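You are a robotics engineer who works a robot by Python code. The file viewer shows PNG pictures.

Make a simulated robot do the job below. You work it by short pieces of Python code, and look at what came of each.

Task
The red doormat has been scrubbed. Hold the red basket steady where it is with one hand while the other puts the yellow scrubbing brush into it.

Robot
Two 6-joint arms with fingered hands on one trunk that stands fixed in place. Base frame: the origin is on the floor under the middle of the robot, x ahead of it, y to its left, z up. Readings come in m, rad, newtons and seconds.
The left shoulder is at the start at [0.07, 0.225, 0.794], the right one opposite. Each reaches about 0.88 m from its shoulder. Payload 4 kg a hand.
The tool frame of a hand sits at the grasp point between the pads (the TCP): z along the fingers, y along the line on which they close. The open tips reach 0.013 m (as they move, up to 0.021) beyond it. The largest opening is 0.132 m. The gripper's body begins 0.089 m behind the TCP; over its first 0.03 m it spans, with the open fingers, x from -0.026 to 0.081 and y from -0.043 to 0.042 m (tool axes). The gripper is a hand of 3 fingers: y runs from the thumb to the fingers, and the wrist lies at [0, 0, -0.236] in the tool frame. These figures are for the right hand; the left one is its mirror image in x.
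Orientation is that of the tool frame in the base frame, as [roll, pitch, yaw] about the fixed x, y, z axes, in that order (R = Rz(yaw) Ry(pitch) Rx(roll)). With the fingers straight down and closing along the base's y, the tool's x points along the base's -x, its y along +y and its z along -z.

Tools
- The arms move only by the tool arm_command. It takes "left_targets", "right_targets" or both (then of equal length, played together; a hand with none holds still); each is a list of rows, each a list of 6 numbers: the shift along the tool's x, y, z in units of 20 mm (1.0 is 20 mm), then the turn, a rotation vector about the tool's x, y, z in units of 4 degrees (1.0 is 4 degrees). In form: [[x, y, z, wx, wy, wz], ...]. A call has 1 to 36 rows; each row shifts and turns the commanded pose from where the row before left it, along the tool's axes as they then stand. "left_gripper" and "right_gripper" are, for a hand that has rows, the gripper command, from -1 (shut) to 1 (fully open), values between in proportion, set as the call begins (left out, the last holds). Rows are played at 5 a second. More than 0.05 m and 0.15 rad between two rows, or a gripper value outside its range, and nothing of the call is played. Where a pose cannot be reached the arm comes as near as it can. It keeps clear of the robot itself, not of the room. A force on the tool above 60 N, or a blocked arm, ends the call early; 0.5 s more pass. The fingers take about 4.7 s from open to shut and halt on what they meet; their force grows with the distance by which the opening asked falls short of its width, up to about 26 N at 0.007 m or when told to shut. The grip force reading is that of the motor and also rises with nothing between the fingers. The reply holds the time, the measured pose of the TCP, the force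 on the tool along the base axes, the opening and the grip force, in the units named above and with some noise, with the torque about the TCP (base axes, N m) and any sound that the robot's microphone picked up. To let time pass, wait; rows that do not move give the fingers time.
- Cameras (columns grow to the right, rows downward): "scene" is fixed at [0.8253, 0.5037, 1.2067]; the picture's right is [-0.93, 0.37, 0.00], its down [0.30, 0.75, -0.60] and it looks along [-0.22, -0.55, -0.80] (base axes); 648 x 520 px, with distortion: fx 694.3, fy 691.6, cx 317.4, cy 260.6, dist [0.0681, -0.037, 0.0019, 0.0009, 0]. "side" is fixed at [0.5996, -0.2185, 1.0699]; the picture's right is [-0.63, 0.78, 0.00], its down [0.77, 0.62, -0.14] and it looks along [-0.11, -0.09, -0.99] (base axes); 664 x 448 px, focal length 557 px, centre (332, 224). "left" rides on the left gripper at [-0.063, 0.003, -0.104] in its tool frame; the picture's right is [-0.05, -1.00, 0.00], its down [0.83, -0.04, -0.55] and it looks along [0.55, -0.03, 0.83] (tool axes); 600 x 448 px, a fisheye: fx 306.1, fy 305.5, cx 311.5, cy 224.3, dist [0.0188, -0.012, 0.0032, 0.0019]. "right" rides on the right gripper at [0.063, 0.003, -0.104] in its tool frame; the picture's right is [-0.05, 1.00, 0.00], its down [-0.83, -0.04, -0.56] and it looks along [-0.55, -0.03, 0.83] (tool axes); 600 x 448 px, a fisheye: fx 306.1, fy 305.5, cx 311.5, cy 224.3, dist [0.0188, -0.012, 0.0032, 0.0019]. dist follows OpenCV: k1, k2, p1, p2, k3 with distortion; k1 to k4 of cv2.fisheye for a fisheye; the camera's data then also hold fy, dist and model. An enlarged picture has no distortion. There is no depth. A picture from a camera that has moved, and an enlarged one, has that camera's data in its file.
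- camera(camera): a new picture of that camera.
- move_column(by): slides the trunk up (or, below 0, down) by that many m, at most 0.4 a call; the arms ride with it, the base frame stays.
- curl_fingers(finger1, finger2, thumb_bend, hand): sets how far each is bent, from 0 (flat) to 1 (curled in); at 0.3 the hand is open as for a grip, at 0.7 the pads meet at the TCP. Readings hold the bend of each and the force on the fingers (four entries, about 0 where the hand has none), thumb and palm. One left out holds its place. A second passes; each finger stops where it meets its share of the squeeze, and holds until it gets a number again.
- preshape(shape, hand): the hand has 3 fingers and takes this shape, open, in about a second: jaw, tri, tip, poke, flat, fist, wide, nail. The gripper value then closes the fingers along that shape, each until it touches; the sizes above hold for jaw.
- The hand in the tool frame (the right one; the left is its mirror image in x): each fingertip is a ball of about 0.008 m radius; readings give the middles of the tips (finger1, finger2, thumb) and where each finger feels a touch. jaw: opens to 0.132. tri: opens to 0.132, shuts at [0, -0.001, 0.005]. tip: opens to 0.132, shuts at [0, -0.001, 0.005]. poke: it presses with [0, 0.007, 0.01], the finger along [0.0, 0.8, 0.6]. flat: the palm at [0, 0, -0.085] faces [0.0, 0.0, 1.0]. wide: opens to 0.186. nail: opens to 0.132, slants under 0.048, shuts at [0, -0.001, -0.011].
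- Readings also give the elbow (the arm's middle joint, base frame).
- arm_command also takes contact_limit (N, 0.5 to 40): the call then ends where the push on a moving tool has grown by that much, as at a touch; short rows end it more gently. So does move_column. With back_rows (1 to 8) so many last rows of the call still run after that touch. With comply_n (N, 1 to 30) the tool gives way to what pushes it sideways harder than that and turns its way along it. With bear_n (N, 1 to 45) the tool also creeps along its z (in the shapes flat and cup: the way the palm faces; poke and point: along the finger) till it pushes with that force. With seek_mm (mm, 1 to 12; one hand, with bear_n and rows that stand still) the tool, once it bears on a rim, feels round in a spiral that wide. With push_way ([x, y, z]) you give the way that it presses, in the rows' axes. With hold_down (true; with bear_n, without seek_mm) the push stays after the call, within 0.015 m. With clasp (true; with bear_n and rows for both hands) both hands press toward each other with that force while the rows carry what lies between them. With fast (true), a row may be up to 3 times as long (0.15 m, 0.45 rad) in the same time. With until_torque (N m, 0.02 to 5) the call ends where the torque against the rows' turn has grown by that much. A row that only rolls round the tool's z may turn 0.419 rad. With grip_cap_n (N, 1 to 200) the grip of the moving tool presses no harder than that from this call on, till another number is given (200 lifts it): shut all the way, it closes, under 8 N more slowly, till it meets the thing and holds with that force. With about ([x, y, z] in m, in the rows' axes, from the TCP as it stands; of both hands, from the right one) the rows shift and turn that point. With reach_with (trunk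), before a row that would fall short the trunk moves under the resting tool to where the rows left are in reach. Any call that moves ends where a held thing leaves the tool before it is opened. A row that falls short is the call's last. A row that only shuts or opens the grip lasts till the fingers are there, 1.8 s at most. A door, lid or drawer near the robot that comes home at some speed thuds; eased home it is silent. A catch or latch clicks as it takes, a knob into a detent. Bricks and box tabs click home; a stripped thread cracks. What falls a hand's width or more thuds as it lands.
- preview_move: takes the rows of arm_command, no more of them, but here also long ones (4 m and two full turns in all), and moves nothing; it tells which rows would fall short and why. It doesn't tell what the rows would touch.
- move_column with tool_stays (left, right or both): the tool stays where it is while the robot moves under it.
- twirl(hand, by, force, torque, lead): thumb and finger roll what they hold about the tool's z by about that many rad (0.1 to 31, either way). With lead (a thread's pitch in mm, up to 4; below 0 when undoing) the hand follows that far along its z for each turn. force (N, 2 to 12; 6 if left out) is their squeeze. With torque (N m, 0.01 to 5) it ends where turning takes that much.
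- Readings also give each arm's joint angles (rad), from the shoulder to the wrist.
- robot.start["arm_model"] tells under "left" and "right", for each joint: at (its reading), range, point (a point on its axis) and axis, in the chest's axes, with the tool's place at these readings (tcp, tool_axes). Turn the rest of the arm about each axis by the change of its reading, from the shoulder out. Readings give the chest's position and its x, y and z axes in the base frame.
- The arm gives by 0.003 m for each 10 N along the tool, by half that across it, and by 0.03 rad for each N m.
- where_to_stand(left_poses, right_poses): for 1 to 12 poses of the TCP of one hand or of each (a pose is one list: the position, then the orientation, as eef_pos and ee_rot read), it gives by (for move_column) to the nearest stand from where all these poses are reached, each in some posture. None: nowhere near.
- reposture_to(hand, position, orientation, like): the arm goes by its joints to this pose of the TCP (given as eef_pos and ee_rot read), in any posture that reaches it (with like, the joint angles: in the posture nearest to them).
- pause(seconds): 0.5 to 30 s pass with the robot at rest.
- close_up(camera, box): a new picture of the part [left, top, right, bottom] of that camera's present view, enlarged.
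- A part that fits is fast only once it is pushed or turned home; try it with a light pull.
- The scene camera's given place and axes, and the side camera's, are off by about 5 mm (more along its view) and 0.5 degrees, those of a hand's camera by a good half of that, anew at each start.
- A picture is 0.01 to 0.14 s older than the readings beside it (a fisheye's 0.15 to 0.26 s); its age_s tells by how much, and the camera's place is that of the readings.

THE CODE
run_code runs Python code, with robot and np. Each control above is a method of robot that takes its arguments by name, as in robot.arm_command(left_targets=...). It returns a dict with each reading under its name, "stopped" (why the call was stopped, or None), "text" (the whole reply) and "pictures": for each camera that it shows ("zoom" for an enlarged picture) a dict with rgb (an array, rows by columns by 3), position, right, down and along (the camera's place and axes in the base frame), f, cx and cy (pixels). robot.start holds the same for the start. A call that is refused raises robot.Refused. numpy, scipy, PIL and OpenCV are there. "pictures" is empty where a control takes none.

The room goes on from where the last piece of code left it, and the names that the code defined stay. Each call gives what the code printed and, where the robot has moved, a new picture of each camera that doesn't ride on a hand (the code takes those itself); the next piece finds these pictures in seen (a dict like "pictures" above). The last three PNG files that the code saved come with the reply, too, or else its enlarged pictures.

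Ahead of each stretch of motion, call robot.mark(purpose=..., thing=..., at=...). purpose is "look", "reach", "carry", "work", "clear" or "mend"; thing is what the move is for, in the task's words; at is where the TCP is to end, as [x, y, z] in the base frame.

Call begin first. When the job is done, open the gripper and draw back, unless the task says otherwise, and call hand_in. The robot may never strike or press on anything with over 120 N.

Request:
begin()

```text
The code runs in /workdir/runs/start0.
time: 0.0
left_eef_pos: [0.5456, 0.2247, 0.3045]
left_ee_rot: [-3.141, -0.001, 3.141]
left_ft_force: [-0.3, 0.2, -0.4]
left_ft_torque: [-0.03, -0.01, -0.01]
left_opening: 0.1318
left_gripper_force: 0.0
left_shape: jaw
left_bend: [0.3, 0.3, 0.3]
left_finger forces: [0.1, 0.0, 0.1, 0.1, 0.0, 0.0]
left_fingertips: [[-0.0112, 0.0739, 0.0055], [0.0122, 0.0745, 0.0054], [-0.0003, -0.0752, 0.0034]]
left_joint angles: [1.791, 0.0, 0.0, 1.414, 0.0, -0.361, 1.571]
left_elbow: [0.3892, 0.2234, 0.8364]
right_eef_pos: [0.3369, -0.4508, 0.3308]
right_ee_rot: [-3.141, 0.001, -3.141]
right_ft_force: [0.3, -1.3, 0.4]
right_ft_torque: [-0.01, 0.02, -0.02]
right_opening: 0.1318
right_gripper_force: 0.1
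right_shape: jaw
right_bend: [0.3, 0.3, 0.3]
right_finger forces: [0.0, 0.1, 0.0, 0.0, 0.0, 0.1]
right_fingertips: [[0.0123, 0.0738, 0.0048], [-0.0121, 0.0744, 0.0048], [0.0001, -0.0754, 0.0039]]
right_joint angles: [2.311, 1.393, 0.0, 1.962, 1.3, 0.737, 2.164]
right_elbow: [0.1329, -0.5413, 0.812]
trunk travel left (down, up): [-0.327, 0.513]
chest position: [0.015, -0.0002, 0.7926]
chest axes: [[0.9998, -0.0003, -0.0191], [0.0003, 1.0, 0.0], [0.0191, 0.0, 0.9998]]
at 0 s; pictures: scene, side
```

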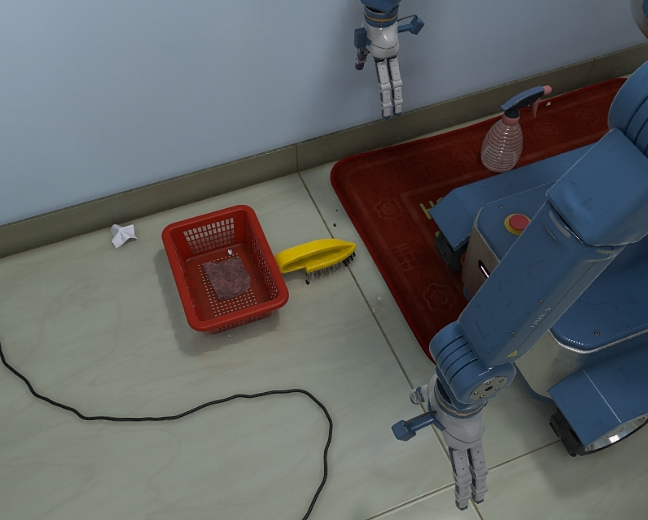

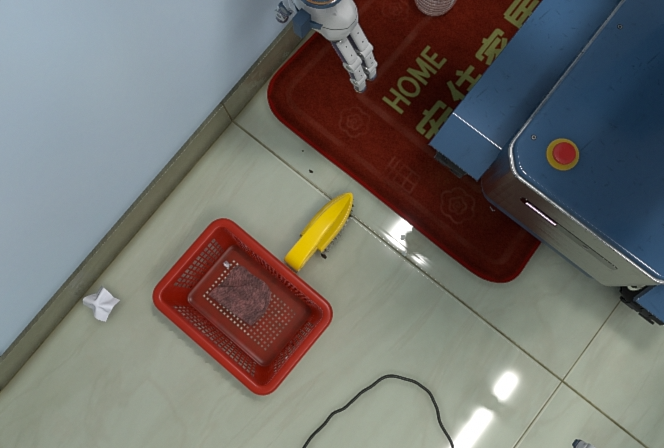

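```python
from PIL import Image
import cv2
print(robot.start.keys())
for k,v in robot.start['pictures'].items():
    print(k,{a:(b if a!='rgb' else b.shape) for a,b in v.items()})
print(robot.start['arm_model'])
z1=robot.close_up(camera='side',box=[250,170,390,290])
z2=robot.close_up(camera='scene',box=[250,200,380,310])
z3=robot.close_up(camera='side',box=[130,190,370,410])
for z in (z1,z2,z3):
    print({a:(b if a!='rgb' else b.shape) for a,b in z['pictures']['zoom'].items()})
```

```text
dict_keys(['stopped', 'text', 'time', 'left_eef_pos', 'left_ee_rot', 'left_ft_force', 'left_ft_torque', 'left_opening', 'left_gripper_force', 'left_shape', 'left_bend', 'left_finger forces', 'left_fingertips', 'left_joint angles', 'left_elbow', 'right_eef_pos', 'right_ee_rot', 'right_ft_force', 'right_ft_torque', 'right_opening', 'right_gripper_force', 'right_shape', 'right_bend', 'right_finger forces', 'right_fingertips', 'right_joint angles', 'right_elbow', 'trunk travel left (down, up)', 'chest position', 'chest axes', 'pictures', 'arm_model'])
scene {'position': array([0.8253, 0.5037, 1.2067]), 'right': array([-0.9289,  0.3704,  0.    ]), 'down': array([ 0.2973,  0.7456, -0.5963]), 'along': array([-0.2209, -0.5539, -0.8027]), 'f': 694.3, 'cx': 317.4, 'cy': 260.6, 'fy': 691.6, 'dist': array([ 0.0681, -0.037 ,  0.0019,  0.0009,  0.    ]), 'model': 'radial', 'age_s': 0.076, 'rgb': (520, 648, 3)}
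right {'position': array([ 0.2747, -0.4476,  0.4354]), 'right': array([ 5.300e-02,  9.986e-01, -5.000e-04]), 'down': array([ 0.8296, -0.0437,  0.5567]), 'along': array([ 0.5559, -0.03  , -0.8308]), 'f': 306.1, 'cx': 311.5, 'cy': 224.3, 'fy': 305.5, 'dist': array([ 0.0188, -0.012 ,  0.0032,  0.0019]), 'model': 'fisheye', 'age_s': 0.184, 'rgb': (448, 600, 3)}
left {'position': array([0.6083, 0.2288, 0.4083]), 'right': array([ 5.270e-02, -9.986e-01,  8.000e-04]), 'down': array([-0.8295, -0.0434,  0.5568]), 'along': array([-0.556 , -0.0301, -0.8306]), 'f': 306.1, 'cx': 311.5, 'cy': 224.3, 'fy': 305.5, 'dist': array([ 0.0188, -0.012 ,  0.0032,  0.0019]), 'model': 'fisheye', 'age_s': 0.194, 'rgb': (448, 600, 3)}
side {'position': array([ 0.5996, -0.2185,  1.0699]), 'right': array([-0.6287,  0.7777,  0.    ]), 'down': array([ 0.7703,  0.6227, -0.1371]), 'along': array([-0.1066, -0.0862, -0.9906]), 'f': 556.8, 'cx': 332.0, 'cy': 224.0, 'age_s': 0.071, 'rgb': (448, 664, 3)}
{'left': {'at': [1.79158, 0.0, 0.0, 1.41319, 0.00017, -0.36041, 1.57045], 'range': [[-1.15192, 2.96706], [-0.40143, 2.56563], [0.0, 0.0], [0.03491, 2.51327], [-2.86234, 2.86234], [-2.00713, 2.00713], [-3.00197, 3.00197]], 'point': [[0.0548, 0.155, 0.0014], [0.0548, 0.225, 0.0014], [0.1488, 0.225, 0.0244], [0.3753, 0.2251, 0.0489], [0.4423, 0.2251, -0.0332], [0.5258, 0.225, -0.2322], [0.5278, 0.225, -0.2872]], 'axis': [[0.0, -1.0, 0.0], [-0.2376, 0.0, 0.9714], [0.0, 0.0, 0.0], [-0.0001, 1.0, -0.0001], [-0.387, 0.0, 0.9221], [0.0003, -1.0, 0.0001], [-0.0369, 0.0001, 0.9993]], 'slides': [False, False, False, False, False, False, False], 'tcp': [0.5345, 0.225, -0.4684], 'tool_axes': [[-0.9993, 0.0, -0.0369], [0.0, 1.0, -0.0001], [0.0369, -0.0001, -0.9993]]}, 'right': {'at': [2.31012, 1.39277, 0.0, 1.96245, 1.2994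, 0.73705, 2.16473], 'range': [[-1.15192, 2.96706], [-0.40143, 2.56563], [0.0, 0.0], [0.03491, 2.51327], [-2.86234, 2.86234], [-2.00713, 2.00713], [-3.00197, 3.00197]], 'point': [[0.0548, -0.155, 0.0014], [0.0548, -0.225, 0.0014], [0.0673, -0.3202, 0.0132], [0.1169, -0.5424, 0.019], [0.188, -0.5316, -0.0589], [0.3146, -0.4505, -0.2137], [0.3168, -0.4505, -0.2687]], 'axis': [[0.0, -1.0, 0.0], [0.6878, 0.0, -0.7259], [0.0, 0.0, 0.0], [0.7145, 0.1772, 0.6769], [0.5866, 0.3756, -0.7175], [-0.5589, 0.8289, -0.023], [0.0404, -0.0005, -0.9992]], 'slides': [False, False, False, False, False, False, False], 'tcp': [0.3242, -0.4506, -0.4499], 'tool_axes': [[-0.9992, 0.0004, -0.0404], [0.0004, 1.0, -0.0005], [0.0404, -0.0005, -0.9992]]}}
{'position': array([ 0.5996, -0.2185,  1.0699]), 'right': array([-0.6287,  0.7777,  0.    ]), 'down': array([ 0.7703,  0.6227, -0.1371]), 'along': array([-0.1066, -0.0862, -0.9906]), 'f': 2078.7, 'cx': 376.8, 'cy': 201.6, 'age_s': 0.071, 'rgb': (448, 664, 3)}
{'position': array([0.8253, 0.5037, 1.2067]), 'right': array([-0.9289,  0.3704,  0.    ]), 'down': array([ 0.2973,  0.7456, -0.5963]), 'along': array([-0.2209, -0.5539, -0.8027]), 'f': 3268.3, 'cx': 335.4, 'cy': 286.3, 'age_s': 0.076, 'rgb': (520, 648, 3)}
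{'position': array([ 0.5996, -0.2185,  1.0699]), 'right': array([-0.6287,  0.7777,  0.    ]), 'down': array([ 0.7703,  0.6227, -0.1371]), 'along': array([-0.1066, -0.0862, -0.9906]), 'f': 1133.8, 'cx': 499.0, 'cy': 69.2, 'age_s': 0.071, 'rgb': (448, 664, 3)}
at 0 s; pictures: 002_zoom.png, 003_zoom.png, 004_zoom.png
```

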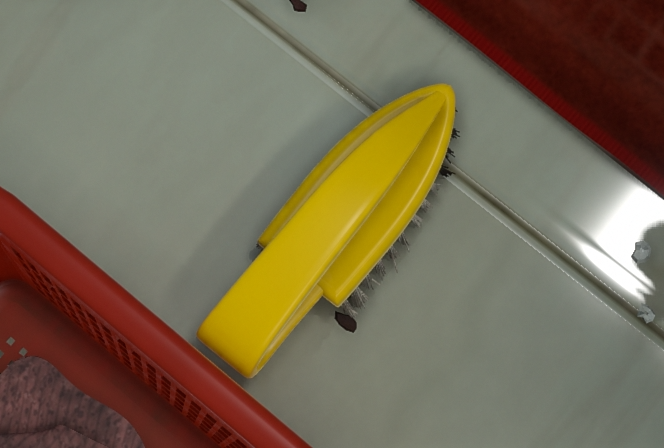

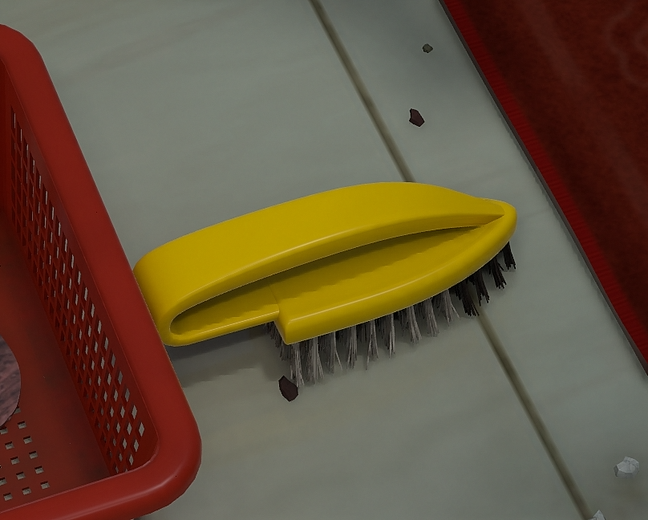

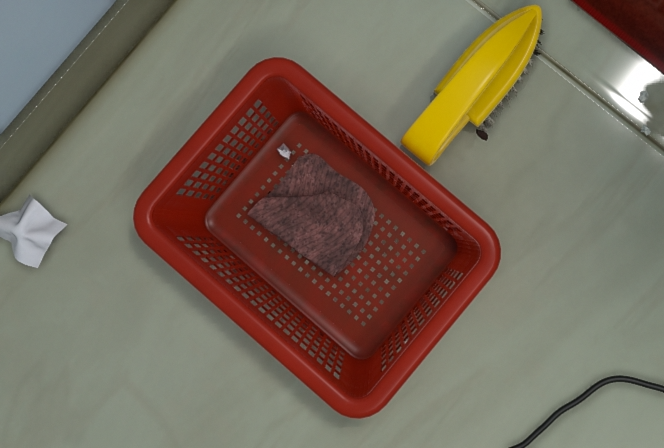

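```python
Z1=z1['pictures']['zoom'];Z2=z2['pictures']['zoom'];Z3=z3['pictures']['zoom']
Z4=robot.close_up(camera='scene',box=[140,190,320,350])['pictures']['zoom']
S=robot.start['pictures']
def save(p,name,scale=1):
    im=Image.fromarray(p['rgb'] if isinstance(p,dict) else p)
    if scale!=1: im=im.resize((int(im.width*scale),int(im.height*scale)),Image.LANCZOS)
    im.save(name)
save(Z4,'a.png',1.5);save(S['left'],'l.png',1.5);save(S['right'],'r.png',1.5)
print({a:(b if a!='rgb' else b.shape) for a,b in Z4.items()})
```

```text
{'position': array([0.8253, 0.5037, 1.2067]), 'right': array([-0.9289,  0.3704,  0.    ]), 'down': array([ 0.2973,  0.7456, -0.5963]), 'along': array([-0.2209, -0.5539, -0.8027]), 'f': 2248.8, 'cx': 606.0, 'cy': 229.5, 'age_s': 0.076, 'rgb': (520, 648, 3)}
at 0 s; pictures: a.png, l.png, r.png
```

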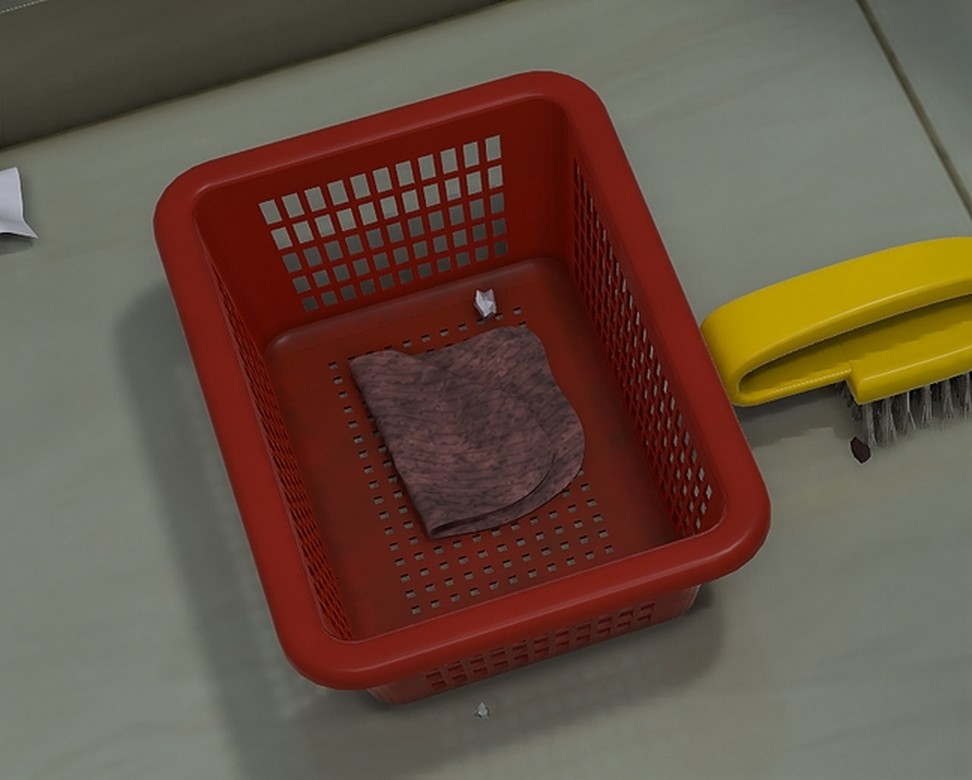

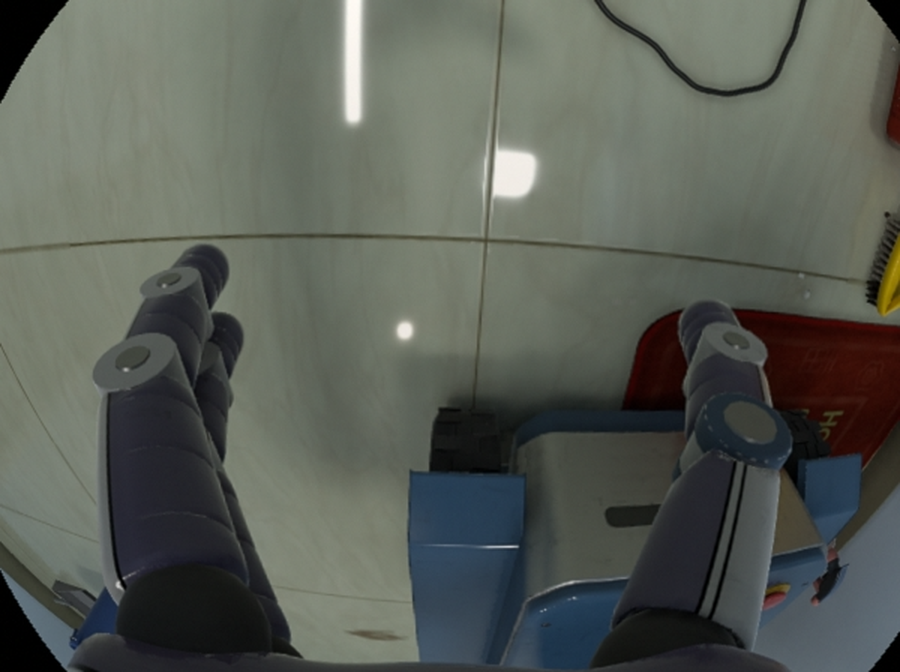

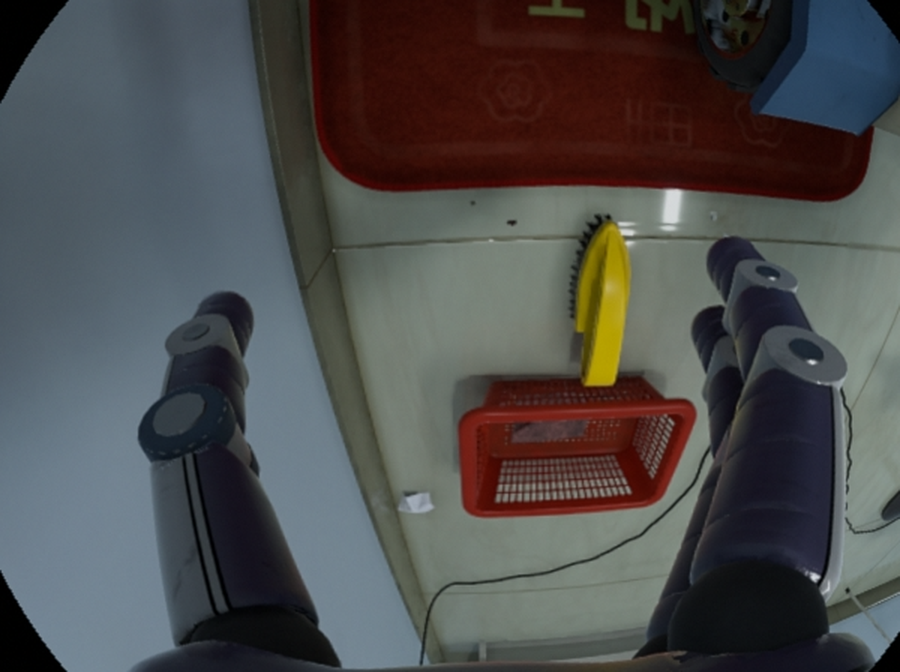

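```python
from scipy.spatial.transform import Rotation as Rot
from scipy.optimize import least_squares
np.set_printoptions(precision=4,suppress=True,linewidth=150)
def Kd(p):
    return np.array([[p['f'],0,p['cx']],[0,p.get('fy',p['f']),p['cy']],[0,0,1.]])
def ray(p,u,v):
    K=Kd(p);pt=np.array([[[u,v]]],float)
    m=p.get('model')
    if m=='fisheye': x,y=cv2.fisheye.undistortPoints(pt,K,np.array(p['dist'],float))[0,0]
    elif m=='radial': x,y=cv2.undistortPoints(pt,K,np.array(p['dist'],float))[0,0]
    else: x,y=(u-p['cx'])/p['f'],(v-p['cy'])/p['f']
    d=x*p['right']+y*p['down']+p['along']
    return np.array(p['position']),d/np.linalg.norm(d)
def proj(p,X):
    X=np.atleast_2d(np.array(X,float))-p['position']
    c=np.stack([X@p['right'],X@p['down'],X@p['along']],1)
    K=Kd(p);m=p.get('model')
    if m=='fisheye':
        r=np.hypot(c[:,0],c[:,1]);th=np.arctan2(r,c[:,2]);k=p['dist']
        td=th*(1+k[0]*th**2+k[1]*th**4+k[2]*th**6+k[3]*th**8)
        s=td/np.maximum(r,1e-9)
        return np.stack([K[0,0]*c[:,0]*s+K[0,2],K[1,1]*c[:,1]*s+K[1,2]],1)
    if m=='radial':
        return cv2.projectPoints(c.reshape(-1,1,3),np.zeros(3),np.zeros(3),K,np.array(p['dist'],float))[0][:,0]
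    return np.stack([p['f']*c[:,0]/c[:,2]+p['cx'],p['f']*c[:,1]/c[:,2]+p['cy']],1)
def onz(p,u,v,z):
    o,d=ray(p,u,v);return o+d*(z-o[2])/d[2]
def tri(*obs):
    A=np.zeros((3,3));b=np.zeros(3);rs=[]
    for p,u,v in obs:
        o,d=ray(p,u,v);M=np.eye(3)-np.outer(d,d);A+=M;b+=M@o;rs.append((o,M))
    X=np.linalg.solve(A,b)
    return X,[round(float(np.linalg.norm(M@(X-o))),4) for o,M in rs]
R0=S['right']
print('crumb near brush',tri((Z1,345,321),(Z2,288,388)))
print('crumb 2',tri((Z1,298,4),(Z2,416,117),(R0,512/1.5,222/1.5)))
print('brush tip',tri((Z1,446,87),(Z2,514,208),(R0,610/1.5,222/1.5)))
print('groove tip',tri((Z1,444,96),(Z2,503,215)))
print('body corner +y',tri((Z1,337,306),(Z2,288,343)))
print('notch',tri((Z1,322,288),(Z2,279,312)))
print('handle end +y',tri((Z1,250,377),(Z2,163,325)))
print('white bit',tri((Z3,284,151),(Z4,486/1.5,302/1.5)))
print('cloth corner',tri((Z3,249,213),(Z4,351/1.5,360/1.5)))
print('cloth corner2',tri((Z3,333,275),(Z4,430/1.5,536/1.5)))
print('rim corners')
print(tri((Z3,275,58),(Z4,580/1.5,80/1.5),(R0,463/1.5,414/1.5)))
print(tri((Z3,134,217),(Z4,165/1.5,185/1.5),(R0,467/1.5,513/1.5)))
print(tri((Z3,358,418),(Z4,305/1.5,678/1.5),(R0,657/1.5,502/1.5)))
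print(tri((Z3,500,254),(Z4,762/1.5,550/1.5),(R0,694/1.5,404/1.5)))
print('wall',onz(S['side'],232,120,0),onz(S['side'],20,372,0),onz(S['scene'],298,172,0),onz(S['scene'],20,253,0))
Z5=robot.close_up(camera='right',box=[290,130,480,360])['pictures']['zoom']
save(Z5,'a.png',1.5)
```

```text
crumb near brush (array([ 0.5389, -0.2838,  0.0022]), [0.0045, 0.0045])
crumb 2 (array([ 0.4266, -0.4091,  0.0034]), [0.0028, 0.0063, 0.004])
brush tip (array([ 0.4172, -0.3184,  0.0347]), [0.0033, 0.0067, 0.004])
groove tip (array([ 0.4211, -0.315 ,  0.0348]), [0.0039, 0.0039])
body corner +y (array([ 0.5366, -0.29  ,  0.0276]), [0.0048, 0.0048])
notch (array([ 0.5356, -0.3011,  0.0363]), [0.004, 0.004])
handle end +y (array([ 0.5914, -0.2987,  0.0583]), [0.0052, 0.0052])
white bit (array([ 0.6671, -0.4169,  0.0088]), [0.0051, 0.0051])
cloth corner (array([ 0.7316, -0.4042,  0.0137]), [0.0042, 0.0042])
cloth corner2 (array([ 0.7263, -0.308 ,  0.006 ]), [0.0048, 0.0048])
rim corners
(array([ 0.6041, -0.4649,  0.0838]), [0.0056, 0.0085, 0.0057])
(array([ 0.7868, -0.4705,  0.0856]), [0.0052, 0.0056, 0.0051])
(array([ 0.7962, -0.2103,  0.0857]), [0.0021, 0.0045, 0.003])
(array([ 0.6142, -0.2038,  0.0808]), [0.0035, 0.0075, 0.0053])
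wall [ 0.4471 -0.5979  0.    ] [ 1.0688 -0.5898  0.    ] [ 0.4382 -0.5923  0.    ] [ 1.0827 -0.5868  0.    ]
at 0 s; pictures: a.png
```

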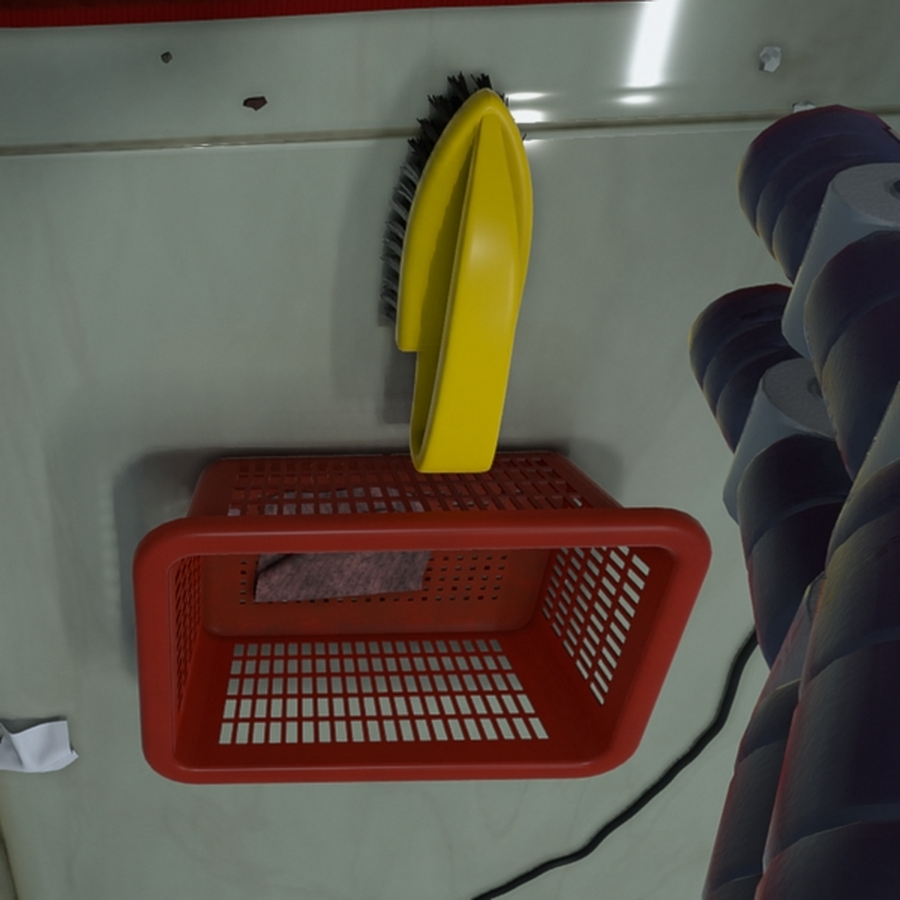

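```python
st=robot.start
def Rm(e): return Rot.from_euler('xyz',e).as_matrix()
for h in ('left','right'):
    T=np.array(st[h+'_eef_pos'])+np.array(st[h+'_fingertips'])@Rm(st[h+'_ee_rot']).T
    print(h,T,proj(S['scene'],T),proj(S['side'],T))
Z6=robot.close_up(camera='side',box=[265,0,395,100])['pictures']['zoom']
Z7=robot.close_up(camera='scene',box=[330,30,440,130])['pictures']['zoom']
Z8=robot.close_up(camera='scene',box=[390,370,520,520])['pictures']['zoom']
def overlay(p,pts,name,scale=1.5,lines=None):
    im=cv2.resize(p['rgb'].copy(),None,fx=scale,fy=scale,interpolation=cv2.INTER_CUBIC)
    if pts is not None:
        for u,v in proj(p,pts): cv2.circle(im,(int((u+.5)*scale),int((v+.5)*scale)),3,(0,255,0),1)
    for L in (lines or []):
        q=((proj(p,L)+.5)*scale*16).astype(np.int32)
        cv2.polylines(im,[q],False,(0,255,255),1,cv2.LINE_AA,4)
    Image.fromarray(im).save(name)
TR=np.array(st['right_eef_pos'])+np.array(st['right_fingertips'])@Rm(st['right_ee_rot']).T
TL=np.array(st['left_eef_pos'])+np.array(st['left_fingertips'])@Rm(st['left_ee_rot']).T
overlay(Z6,TR,'a.png');overlay(Z7,TR,'b.png');overlay(Z8,TL,'c.png')
```

```text
left [[0.5568 0.2986 0.2989]
 [0.5334 0.2992 0.2991]
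 [0.5459 0.1495 0.3011]] [[452.5372 500.16  ]
 [468.8793 493.889 ]
 [408.3647 396.7038]] [[662.0864 527.7158]
 [672.6804 513.2021]
 [574.2265 445.9112]]
right [[ 0.3246 -0.377   0.3259]
 [ 0.349  -0.3764  0.326 ]
 [ 0.3368 -0.5262  0.3269]] [[391.5563 111.688 ]
 [379.8344 115.1829]
 [353.837   65.7982]] [[367.4404  75.1025]
 [356.9159  88.3252]
 [279.8011  18.2251]]
at 0 s; pictures: a.png, b.png, c.png
```

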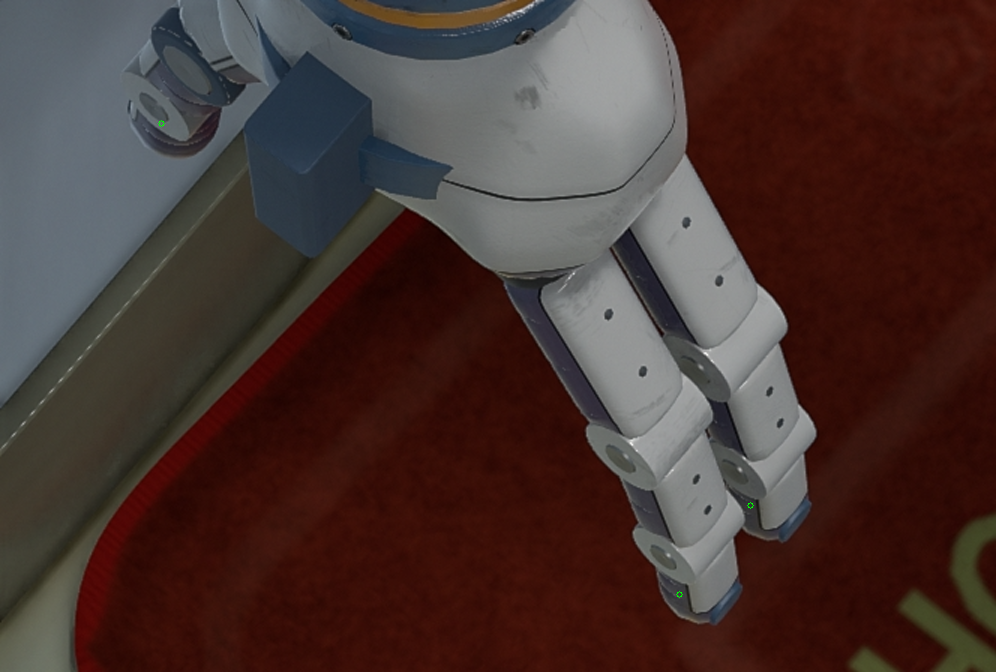

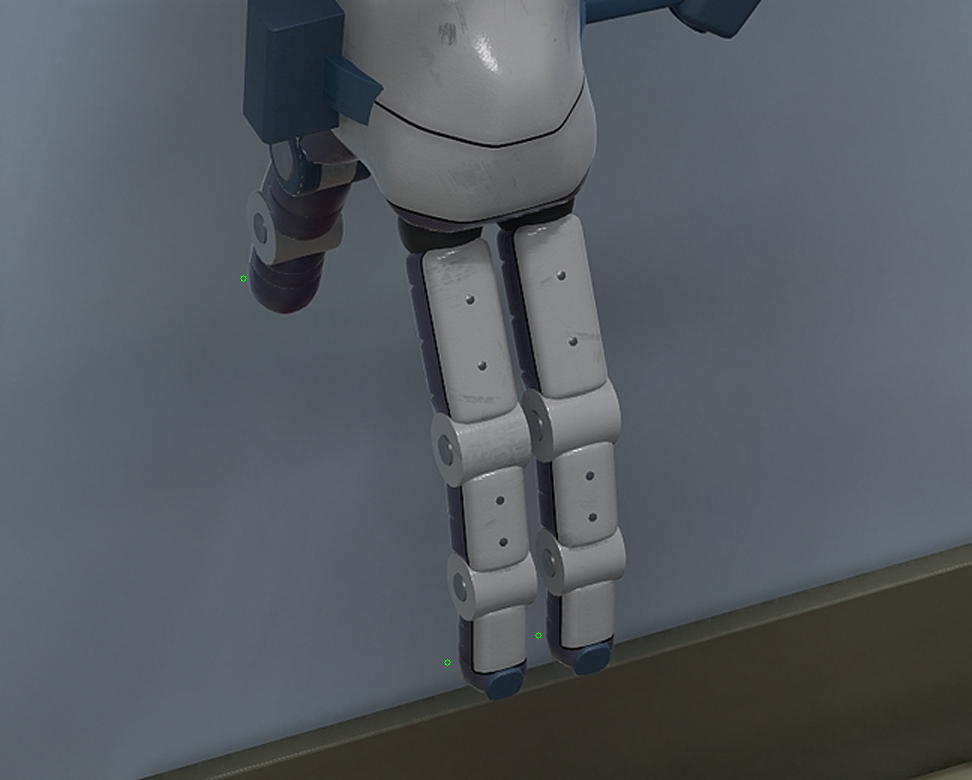

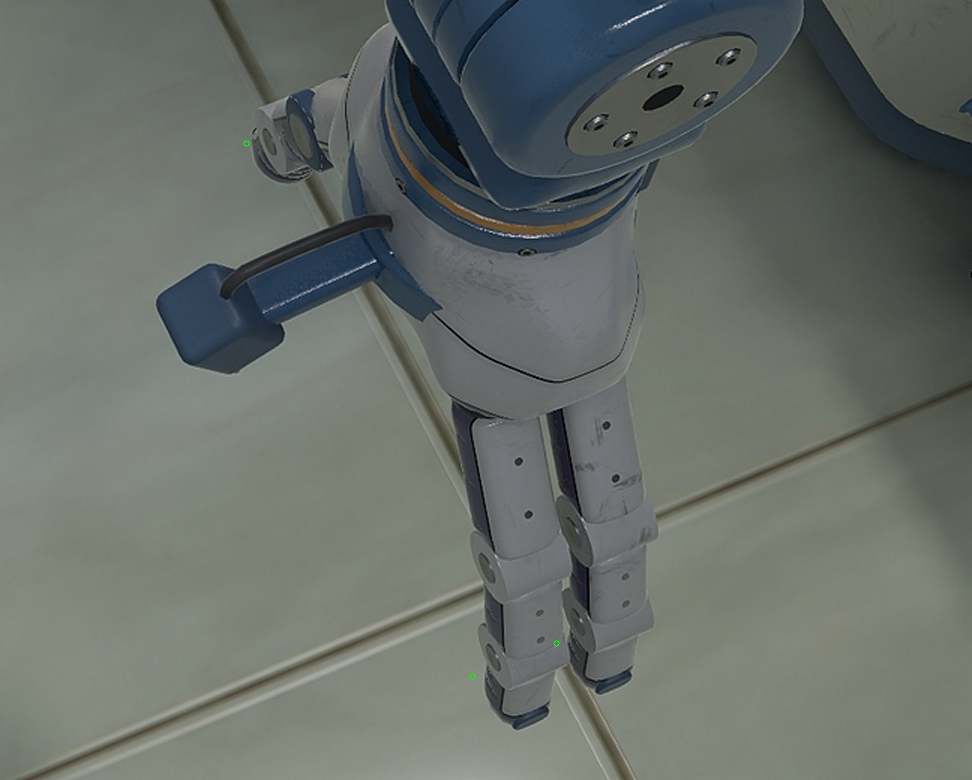

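```python
def corr(p,c):
    q=dict(p);R=Rot.from_rotvec(c[3:]).as_matrix()
    q['position']=p['position']+c[:3]
    for k in('right','down','along'): q[k]=R@p[k]
    return q
s=1/1.5
# (cam index, picture, u, v, sigma px)
known=[(TR[0],[(0,Z6,773*s,505*s),(1,Z7,579*s,639*s)]),(TR[1],[(0,Z6,702*s,590*s),(1,Z7,490*s,665*s)]),(TR[2],[(0,Z6,182*s,118*s),(1,Z7,285*s,280*s)]),
(TL[0],[(1,Z8,513*s,693*s)]),(TL[1],[(1,Z8,597*s,660*s)]),(TL[2],[(1,Z8,284*s,153*s)])]
free={'crumb2':([(0,Z1,298,4),(1,Z2,416,117),(2,Z5,255*s,103*s)],0.001),
'crumb3':([(1,Z2,427,48),(2,Z5,166*s,57*s)],0.001),
'white':([(0,Z1,641,251),(1,Z2,626,466),(2,Z5,769*s,58*s)],0.003),
'crumb1':([(0,Z1,345,321),(1,Z2,288,388)],0.001),
'groove':([(0,Z1,444,96),(1,Z2,503,215),(2,Z5,489*s,115*s)],None),
'whitebit':([(0,Z3,284,151),(1,Z4,486*s,302*s)],None),
'cloth1':([(0,Z3,249,213),(1,Z4,351*s,360*s),(2,Z5,254*s,600*s)],None),
'cloth2':([(0,Z3,333,275),(1,Z4,430*s,536*s),(2,Z5,422*s,590*s)],None),
'bodycorner':([(0,Z1,337,306),(1,Z2,288,343)],None),
}
names=list(free)
X0=np.concatenate([tri(*[(p,u,v) for c,p,u,v in free[n][0]])[0] for n in names])
def res(x):
    C=x[:18].reshape(3,6);P=x[18:].reshape(-1,3);r=[]
    for X,ob in known:
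        for c,p,u,v in ob: r+=list((proj(corr(p,C[c]),X)[0]-[u,v])/p['f']/0.0015)
    for X,n in zip(P,names):
        for c,p,u,v in free[n][0]: r+=list((proj(corr(p,C[c]),X)[0]-[u,v])/p['f']/(0.002 if c==2 else 0.0008))
        if free[n][1] is not None: r.append((X[2]-free[n][1])/0.001)
    for c,k in zip(C,(1,1,.6)): r+=list(c[:3]/(0.005*k))+list(c[3:]/(0.008*k))
    return np.array(r)
sol=least_squares(res,np.concatenate([np.zeros(18),X0]),loss='soft_l1')
C=sol.x[:18].reshape(3,6);print(C,sol.cost)
for n,X in zip(names,sol.x[18:].reshape(-1,3)):print(n,X)
c1,c3,c6=[corr(p,C[0]) for p in(Z1,Z3,Z6)];c2,c4,c7,c8=[corr(p,C[1]) for p in(Z2,Z4,Z7,Z8)];c5=corr(Z5,C[2])
print('tip',tri((c1,446,86),(c2,516,212),(c5,485*s,90*s)))
print('handle end +y',tri((c1,250,378),(c2,161,325),(c5,490*s,469*s)))
print('handle end -y',tri((c1,198,335),(c2,135,270),(c5,420*s,471*s)))
print('body corner -y',tri((c1,258,243),(c5,400*s,350*s)))
print('block',tri((c6,305*s,52*s),(c7,300*s,0)),tri((c6,305*s,256*s),(c7,265*s,143*s)))
print('rim')
print(tri((c3,275,58),(c4,580/1.5,80/1.5),(c5,143*s,530*s)))
print(tri((c3,134,217),(c4,165/1.5,185/1.5),(c5,155*s,775*s)))
print(tri((c3,358,418),(c4,305/1.5,678/1.5),(c5,620*s,766*s)))
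print(tri((c3,500,254),(c4,762/1.5,550/1.5),(c5,703*s,522*s)))
```

```text
[[ 0.0015 -0.0027 -0.0044 -0.0021 -0.0003  0.0002]
 [ 0.0005 -0.0064  0.0002 -0.0007 -0.007   0.0015]
 [-0.0002 -0.0012  0.0001 -0.0025  0.0002  0.0026]] 6.655572127122326
crumb2 [ 0.4314 -0.4137  0.0011]
crumb3 [ 0.4094 -0.4516  0.001 ]
white [ 0.4218 -0.1943  0.0029]
crumb1 [ 0.5451 -0.29    0.0011]
groove [ 0.4281 -0.3206  0.0358]
whitebit [ 0.6733 -0.4229  0.0081]
cloth1 [ 0.7376 -0.4119  0.0083]
cloth2 [ 0.7321 -0.3133  0.0084]
bodycorner [ 0.5429 -0.296   0.0272]
tip (array([ 0.4207, -0.3228,  0.0304]), [0.0015, 0.0006, 0.0011])
handle end +y (array([ 0.5978, -0.3043,  0.0585]), [0.0008, 0.0006, 0.0002])
handle end -y (array([ 0.598 , -0.3373,  0.0576]), [0.0004, 0.0004, 0.0])
body corner -y (array([ 0.544 , -0.3465,  0.0326]), [0.0001, 0.0001])
block (array([ 0.3638, -0.4632,  0.4587]), [0.0027, 0.0027]) (array([ 0.3812, -0.4479,  0.4344]), [0.0002, 0.0002])
rim
(array([ 0.609 , -0.4699,  0.08  ]), [0.0029, 0.0026, 0.0018])
(array([ 0.7919, -0.4734,  0.0867]), [0.0021, 0.0006, 0.0016])
(array([ 0.8   , -0.2138,  0.0852]), [0.0014, 0.0023, 0.0027])
(array([ 0.6179, -0.2077,  0.0795]), [0.0015, 0.001, 0.0006])
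at 0 s; pictures: none, as the robot has not moved
```

```python
def rrect(cx,cy,yaw,a,b,r,z):
    P=[]
    for sx,sy,a0 in((1,1,0),(-1,1,90),(-1,-1,180),(1,-1,270)):
        for t in np.radians(np.linspace(a0,a0+90,8)): P.append([sx*(a-r)+r*np.cos(t),sy*(b-r)+r*np.sin(t),0])
    P.append(P[0]);return np.array(P)@Rot.from_euler('z',yaw).as_matrix().T+[cx,cy,z]
bc=(0.7045,-0.341);by=-0.03
L=[rrect(*bc,by,0.098,0.138,0.024,0.081),rrect(*bc,by,0.081,0.121,0.012,0.087),rrect(*bc,by,0.070,0.106,0.014,0.008)]
overlay(c3,None,'a.png',lines=L);overlay(c4,None,'b.png',lines=L);overlay(c5,None,'c.png',lines=L)
def ony(p,u,v,y):
    o,d=ray(p,u,v);return o+d*(y-o[1])/d[1]
print('handle top edge near side')
for uv in[(165,310),(180,293),(220,277),(260,260),(300,244),(350,226),(400,215),(440,213)]: print(uv,ony(c2,*uv,-0.304))
print('far side')
for uv in[(137,263),(160,246),(200,229),(250,212),(300,197),(350,186),(400,182),(440,187)]: print(uv,ony(c2,*uv,-0.337))
print('handle bottom edge near side')
for uv in[(172,322),(200,302),(260,279),(300,264),(350,248),(400,236),(440,230)]: print(uv,ony(c2,*uv,-0.304))
print('lower strap')
for uv in[(175,346),(220,335),(274,320)]: print(uv,ony(c2,*uv,-0.304))
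for uv in [(230,290),(260,253),(300,205),(340,162),(380,125),(275,335),(310,288),(345,238),(380,193),(410,148)]: print(uv,onz(c1,*uv,0.07))
```

```text
handle top edge near side
(165, 310) [ 0.595  -0.304   0.0687]
(180, 293) [ 0.5877 -0.304   0.0773]
(220, 277) [ 0.5693 -0.304   0.0796]
(260, 260) [ 0.5508 -0.304   0.0825]
(300, 244) [ 0.5322 -0.304   0.0848]
(350, 226) [ 0.509  -0.304   0.0863]
(400, 215) [ 0.4856 -0.304   0.0827]
(440, 213) [ 0.4666 -0.304   0.075 ]
far side
(137, 263) [ 0.5964 -0.337   0.0624]
(160, 246) [ 0.5853 -0.337   0.0692]
(200, 229) [ 0.5666 -0.337   0.0723]
(250, 212) [ 0.5431 -0.337   0.0731]
(300, 197) [ 0.5196 -0.337   0.0726]
(350, 186) [ 0.4959 -0.337   0.0691]
(400, 182) [ 0.4718 -0.337   0.0606]
(440, 187) [ 0.4522 -0.337   0.0477]
handle bottom edge near side
(172, 322) [ 0.5923 -0.304   0.0584]
(200, 302) [ 0.579  -0.304   0.0663]
(260, 279) [ 0.5511 -0.304   0.069 ]
(300, 264) [ 0.5325 -0.304   0.0706]
(350, 248) [ 0.5091 -0.304   0.0705]
(400, 236) [ 0.4854 -0.304   0.0676]
(440, 230) [ 0.4663 -0.304   0.0626]
lower strap
(175, 346) [ 0.5918 -0.304   0.0402]
(220, 335) [ 0.5708 -0.304   0.0376]
(274, 320) [ 0.5454 -0.304   0.0357]
(230, 290) [ 0.5721 -0.3379  0.07  ]
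(260, 253) [ 0.5492 -0.338   0.07  ]
(300, 205) [ 0.519  -0.3378  0.07  ]
(340, 162) [ 0.4905 -0.3361  0.07  ]
(380, 125) [ 0.4641 -0.3324  0.07  ]
(275, 335) [ 0.5752 -0.3073  0.07  ]
(310, 288) [ 0.5471 -0.3086  0.07  ]
(345, 238) [ 0.5178 -0.3108  0.07  ]
(380, 193) [ 0.4901 -0.3114  0.07  ]
(410, 148) [ 0.4638 -0.314   0.07  ]
at 0 s; pictures: a.png, b.png, c.png
```

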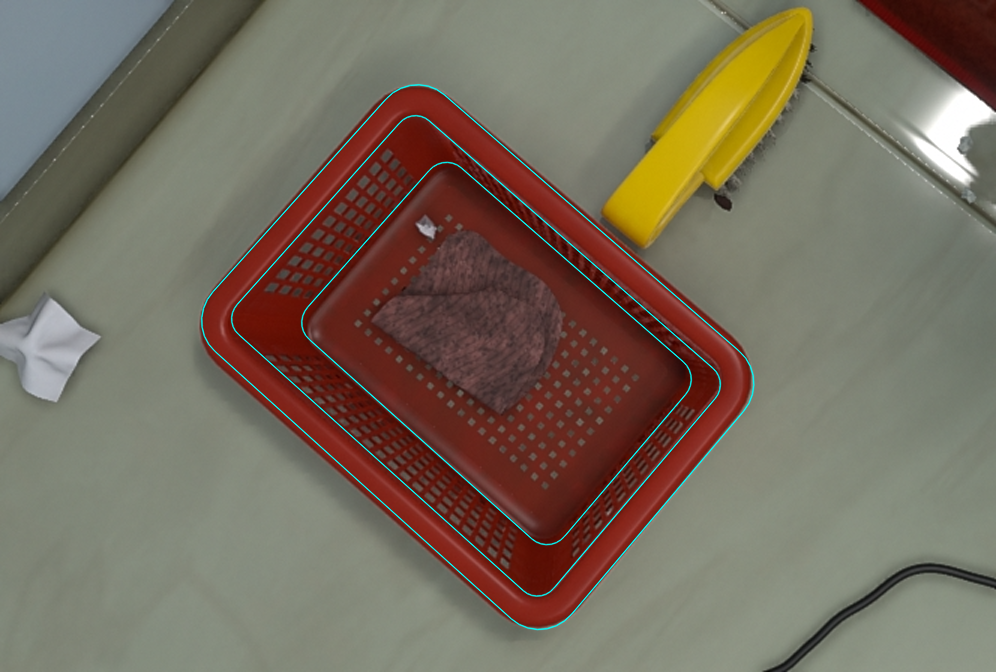

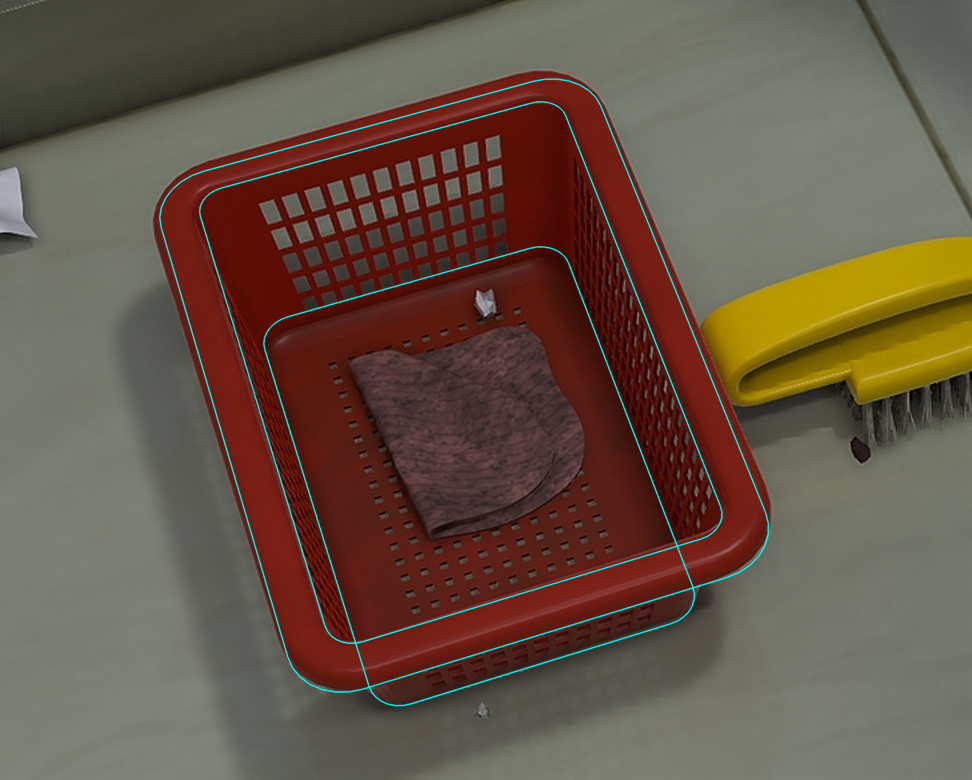

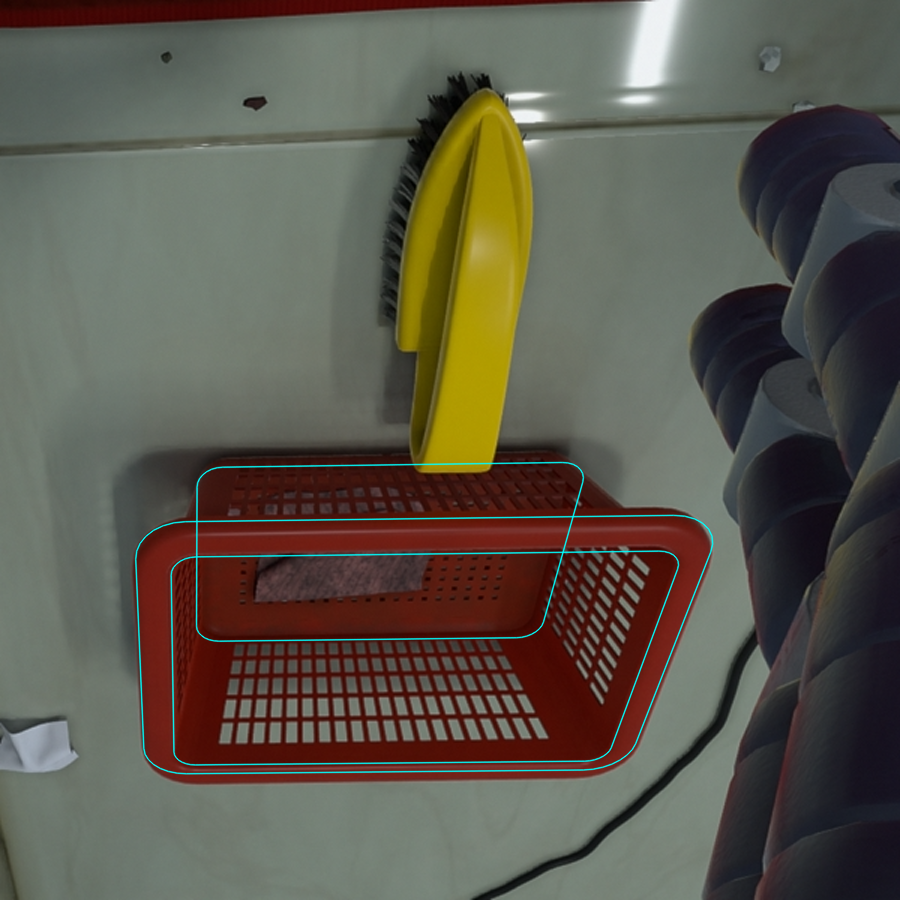

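```python
AM=st['arm_model']
CA=np.array(st['chest axes']).T; CP=np.array(st['chest position'])
def fk(h,q,dz=0):
    m=AM[h];R=np.eye(3);t=np.zeros(3);pts=[]
    for i in range(7):
        a=np.array(m['axis'][i]);p=np.array(m['point'][i]);pts.append(R@p+t)
        if np.linalg.norm(a)<.5: continue
        Ri=Rot.from_rotvec(a/np.linalg.norm(a)*(q[i]-m['at'][i])).as_matrix()
        t=t+R@(p-Ri@p);R=R@Ri
    o=CP+CA[:,2]*dz
    return o+CA@(R@np.array(m['tcp'])+t),CA@R@np.array(m['tool_axes']).T,o+np.array(pts)@CA.T
for h in('left','right'):
    p,R,pts=fk(h,st[h+'_joint angles']);print(h,p,st[h+'_eef_pos'],R,pts[3],st[h+'_elbow'],pts[5],sep='\n')
for e in (0.035,0.2,0.3,0.4,0.5,0.6,0.7,0.8,1.0):
    q=list(st['left_joint angles']);q[3]=e;pts=fk('left',q)[2];print(e,np.linalg.norm(pts[5]-pts[1]))
```

```text
left
[0.5397 0.2247 0.3137]
[0.5456, 0.2247, 0.3045]
[[-0.9998 -0.0001  0.0158]
 [-0.0001  1.     -0.0001]
 [-0.0158 -0.     -0.9998]]
[0.3913 0.2248 0.8341]
[0.3892, 0.2234, 0.8364]
[0.536  0.2246 0.55  ]
right
[ 0.3308 -0.451   0.3368]
[0.3369, -0.4508, 0.3308]
[[-0.9998  0.0009  0.0221]
 [ 0.0009  1.     -0.0003]
 [-0.0221 -0.0003 -0.9998]]
[ 0.132  -0.5426  0.8094]
[0.1329, -0.5413, 0.812]
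[ 0.3255 -0.4509  0.5731]
0.035 0.6409917125014689
0.2 0.6428289099111015
0.3 0.6418138958584341
0.4 0.6391947847582531
0.5 0.6349781243042203
0.6 0.629174456060441
0.7 0.6217982891732605
0.8 0.6128680641939297
1.0 0.5904385736929381
at 0 s; pictures: none, as the robot has not moved
```

```python
idx=[0,1,3,4,5,6]
def ik(h,p,R,dz,q0=None,lim=False):
    q0=np.array(st[h+'_joint angles'] if q0 is None else q0,float)
    def f(x):
        q=q0.copy();q[idx]=x;P,RR,_=fk(h,q,dz)
        return np.concatenate([P-p,0.3*Rot.from_matrix(RR@R.T).as_rotvec()])
    lo=np.array([-4,-4,.16,-5,-4,-7.]);hi=np.array([4,4,3,5,4,7.])
    r=least_squares(f,np.clip(q0[idx],lo+1e-3,hi-1e-3),bounds=(lo,hi))
    q=q0.copy();q[idx]=r.x;return q,np.linalg.norm(r.fun)
Rz=lambda a:Rot.from_euler('z',a).as_matrix()
ex=Rz(by)@[1,0,0];ey=Rz(by)@[0,1,0];ez=np.array([0,0,1.]);B=np.array([*bc,0])
def leftR(el,sk):
    el,sk=np.radians([el,sk])
    d=-ey*np.cos(el)-ez*np.sin(el);y=ey*np.sin(el)-ez*np.cos(el)
    z=d*np.cos(sk)+ex*np.sin(sk);return np.stack([np.cross(y,z),y,z],1)
def pose(p,R): return [float(a) for a in list(p)+list(Rot.from_matrix(R).as_euler('xyz'))]
for gx in(-0.055,-0.045):
  for el in(15,22,28,34):
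    for sk in(15,20,25,30):
        R=leftR(el,sk);p=B+ex*gx+ey*0.1305+ez*0.081+R[:,2]*0.002
        q,e=ik('left',p,R,-0.325,[1.2,-0.38,0,0.6,1.3,-0.7,0.5])
        w=robot.where_to_stand(left_poses=[pose(p,R)])
        print(gx,el,sk,q.round(2),round(e,4),w['text'][:110].replace('\n',' '))
print(w)
```

```text
-0.055 15 15 [ 1.12 -0.34  0.    0.19  1.56 -0.87  0.92] 0.0177 by: None
-0.055 15 20 [ 1.1  -0.35  0.    0.19  1.65 -0.81  0.85] 0.0065 by: None
-0.055 15 25 [ 1.2  -0.37  0.    0.41  1.9  -0.78  0.6 ] 0.0 by: None
-0.055 15 30 [ 1.28 -0.4   0.    0.6   2.16 -0.78  0.37] 0.0 by: None
-0.055 22 15 [ 1.15 -0.35  0.    0.19  1.42 -0.81  1.01] 0.0094 by: None
-0.055 22 20 [ 1.23 -0.37  0.    0.35  1.62 -0.74  0.82] 0.0 by: None
-0.055 22 25 [ 1.34 -0.4   0.    0.6   1.94 -0.7   0.53] 0.0 by: None
-0.055 22 30 [ 1.39 -0.43  0.    0.73  2.19 -0.7   0.32] 0.0 by: None
-0.055 28 15 [ 1.19 -0.37  0.    0.19  1.28 -0.76  1.12] 0.0039 by: None
-0.055 28 20 [ 1.34 -0.4   0.    0.51  1.62 -0.67  0.79] 0.0 by: None
-0.055 28 25 [ 1.42 -0.43  0.    0.69  1.92 -0.62  0.52] 0.0 by: None
-0.055 28 30 [ 1.46 -0.46  0.    0.79  2.19 -0.61  0.29] 0.0 by: None
-0.055 34 15 [ 1.22 -0.39  0.    0.19  1.11 -0.72  1.25] 0.0002 by: None
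-0.055 34 20 [ 1.42 -0.42  0.    0.59  1.55 -0.59  0.84] 0.0 by: None
-0.055 34 25 [ 1.48 -0.46  0.    0.74  1.86 -0.54  0.56] 0.0 by: None
-0.055 34 30 [ 1.51 -0.49  0.    0.83  2.17 -0.52  0.29] 0.0 by: None
-0.045 15 15 [ 1.13 -0.33  0.    0.19  1.56 -0.86  0.92] 0.0247 by: None
-0.045 15 20 [ 1.11 -0.35  0.    0.19  1.64 -0.8   0.86] 0.0135 by: None
-0.045 15 25 [ 1.09 -0.36  0.    0.19  1.74 -0.74  0.77] 0.0034 by: None
-0.045 15 30 [ 1.22 -0.39  0.    0.46  2.07 -0.73  0.47] 0.0 by: None
-0.045 22 15 [ 1.16 -0.35  0.    0.19  1.42 -0.8   1.02] 0.0166 by: None
-0.045 22 20 [ 1.14 -0.36  0.    0.19  1.49 -0.73  0.96] 0.0052 by: None
-0.045 22 25 [ 1.27 -0.39  0.    0.45  1.81 -0.68  0.65] 0.0 by: None
-0.045 22 30 [ 1.34 -0.42  0.    0.62  2.1  -0.66  0.39] 0.0 by: None
-0.045 28 15 [ 1.19 -0.37  0.    0.19  1.27 -0.75  1.13] 0.0112 by: None
-0.045 28 20 [ 1.21 -0.38  0.    0.25  1.39 -0.67  1.02] 0.0 by: None
-0.045 28 25 [ 1.36 -0.41  0.    0.57  1.81 -0.6   0.63] 0.0 by: None
-0.045 28 30 [ 1.41 -0.44  0.    0.7   2.1  -0.58  0.37] 0.0 by: None
-0.045 34 15 [ 1.22 -0.39  0.    0.19  1.11 -0.71  1.25] 0.0076 by: None
-0.045 34 20 [ 1.33 -0.41  0.    0.43  1.38 -0.59  1.  ] 0.0 by: None
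-0.045 34 25 [ 1.43 -0.44  0.    0.63  1.74 -0.52  0.67] 0.0 by: None
-0.045 34 30 [ 1.47 -0.47  0.    0.75  2.07 -0.49  0.38] 0.0 by: None
{'stopped': None, 'text': 'by: None', 'by': None, 'pictures': {}}
at 0 s; pictures: scene, side
```

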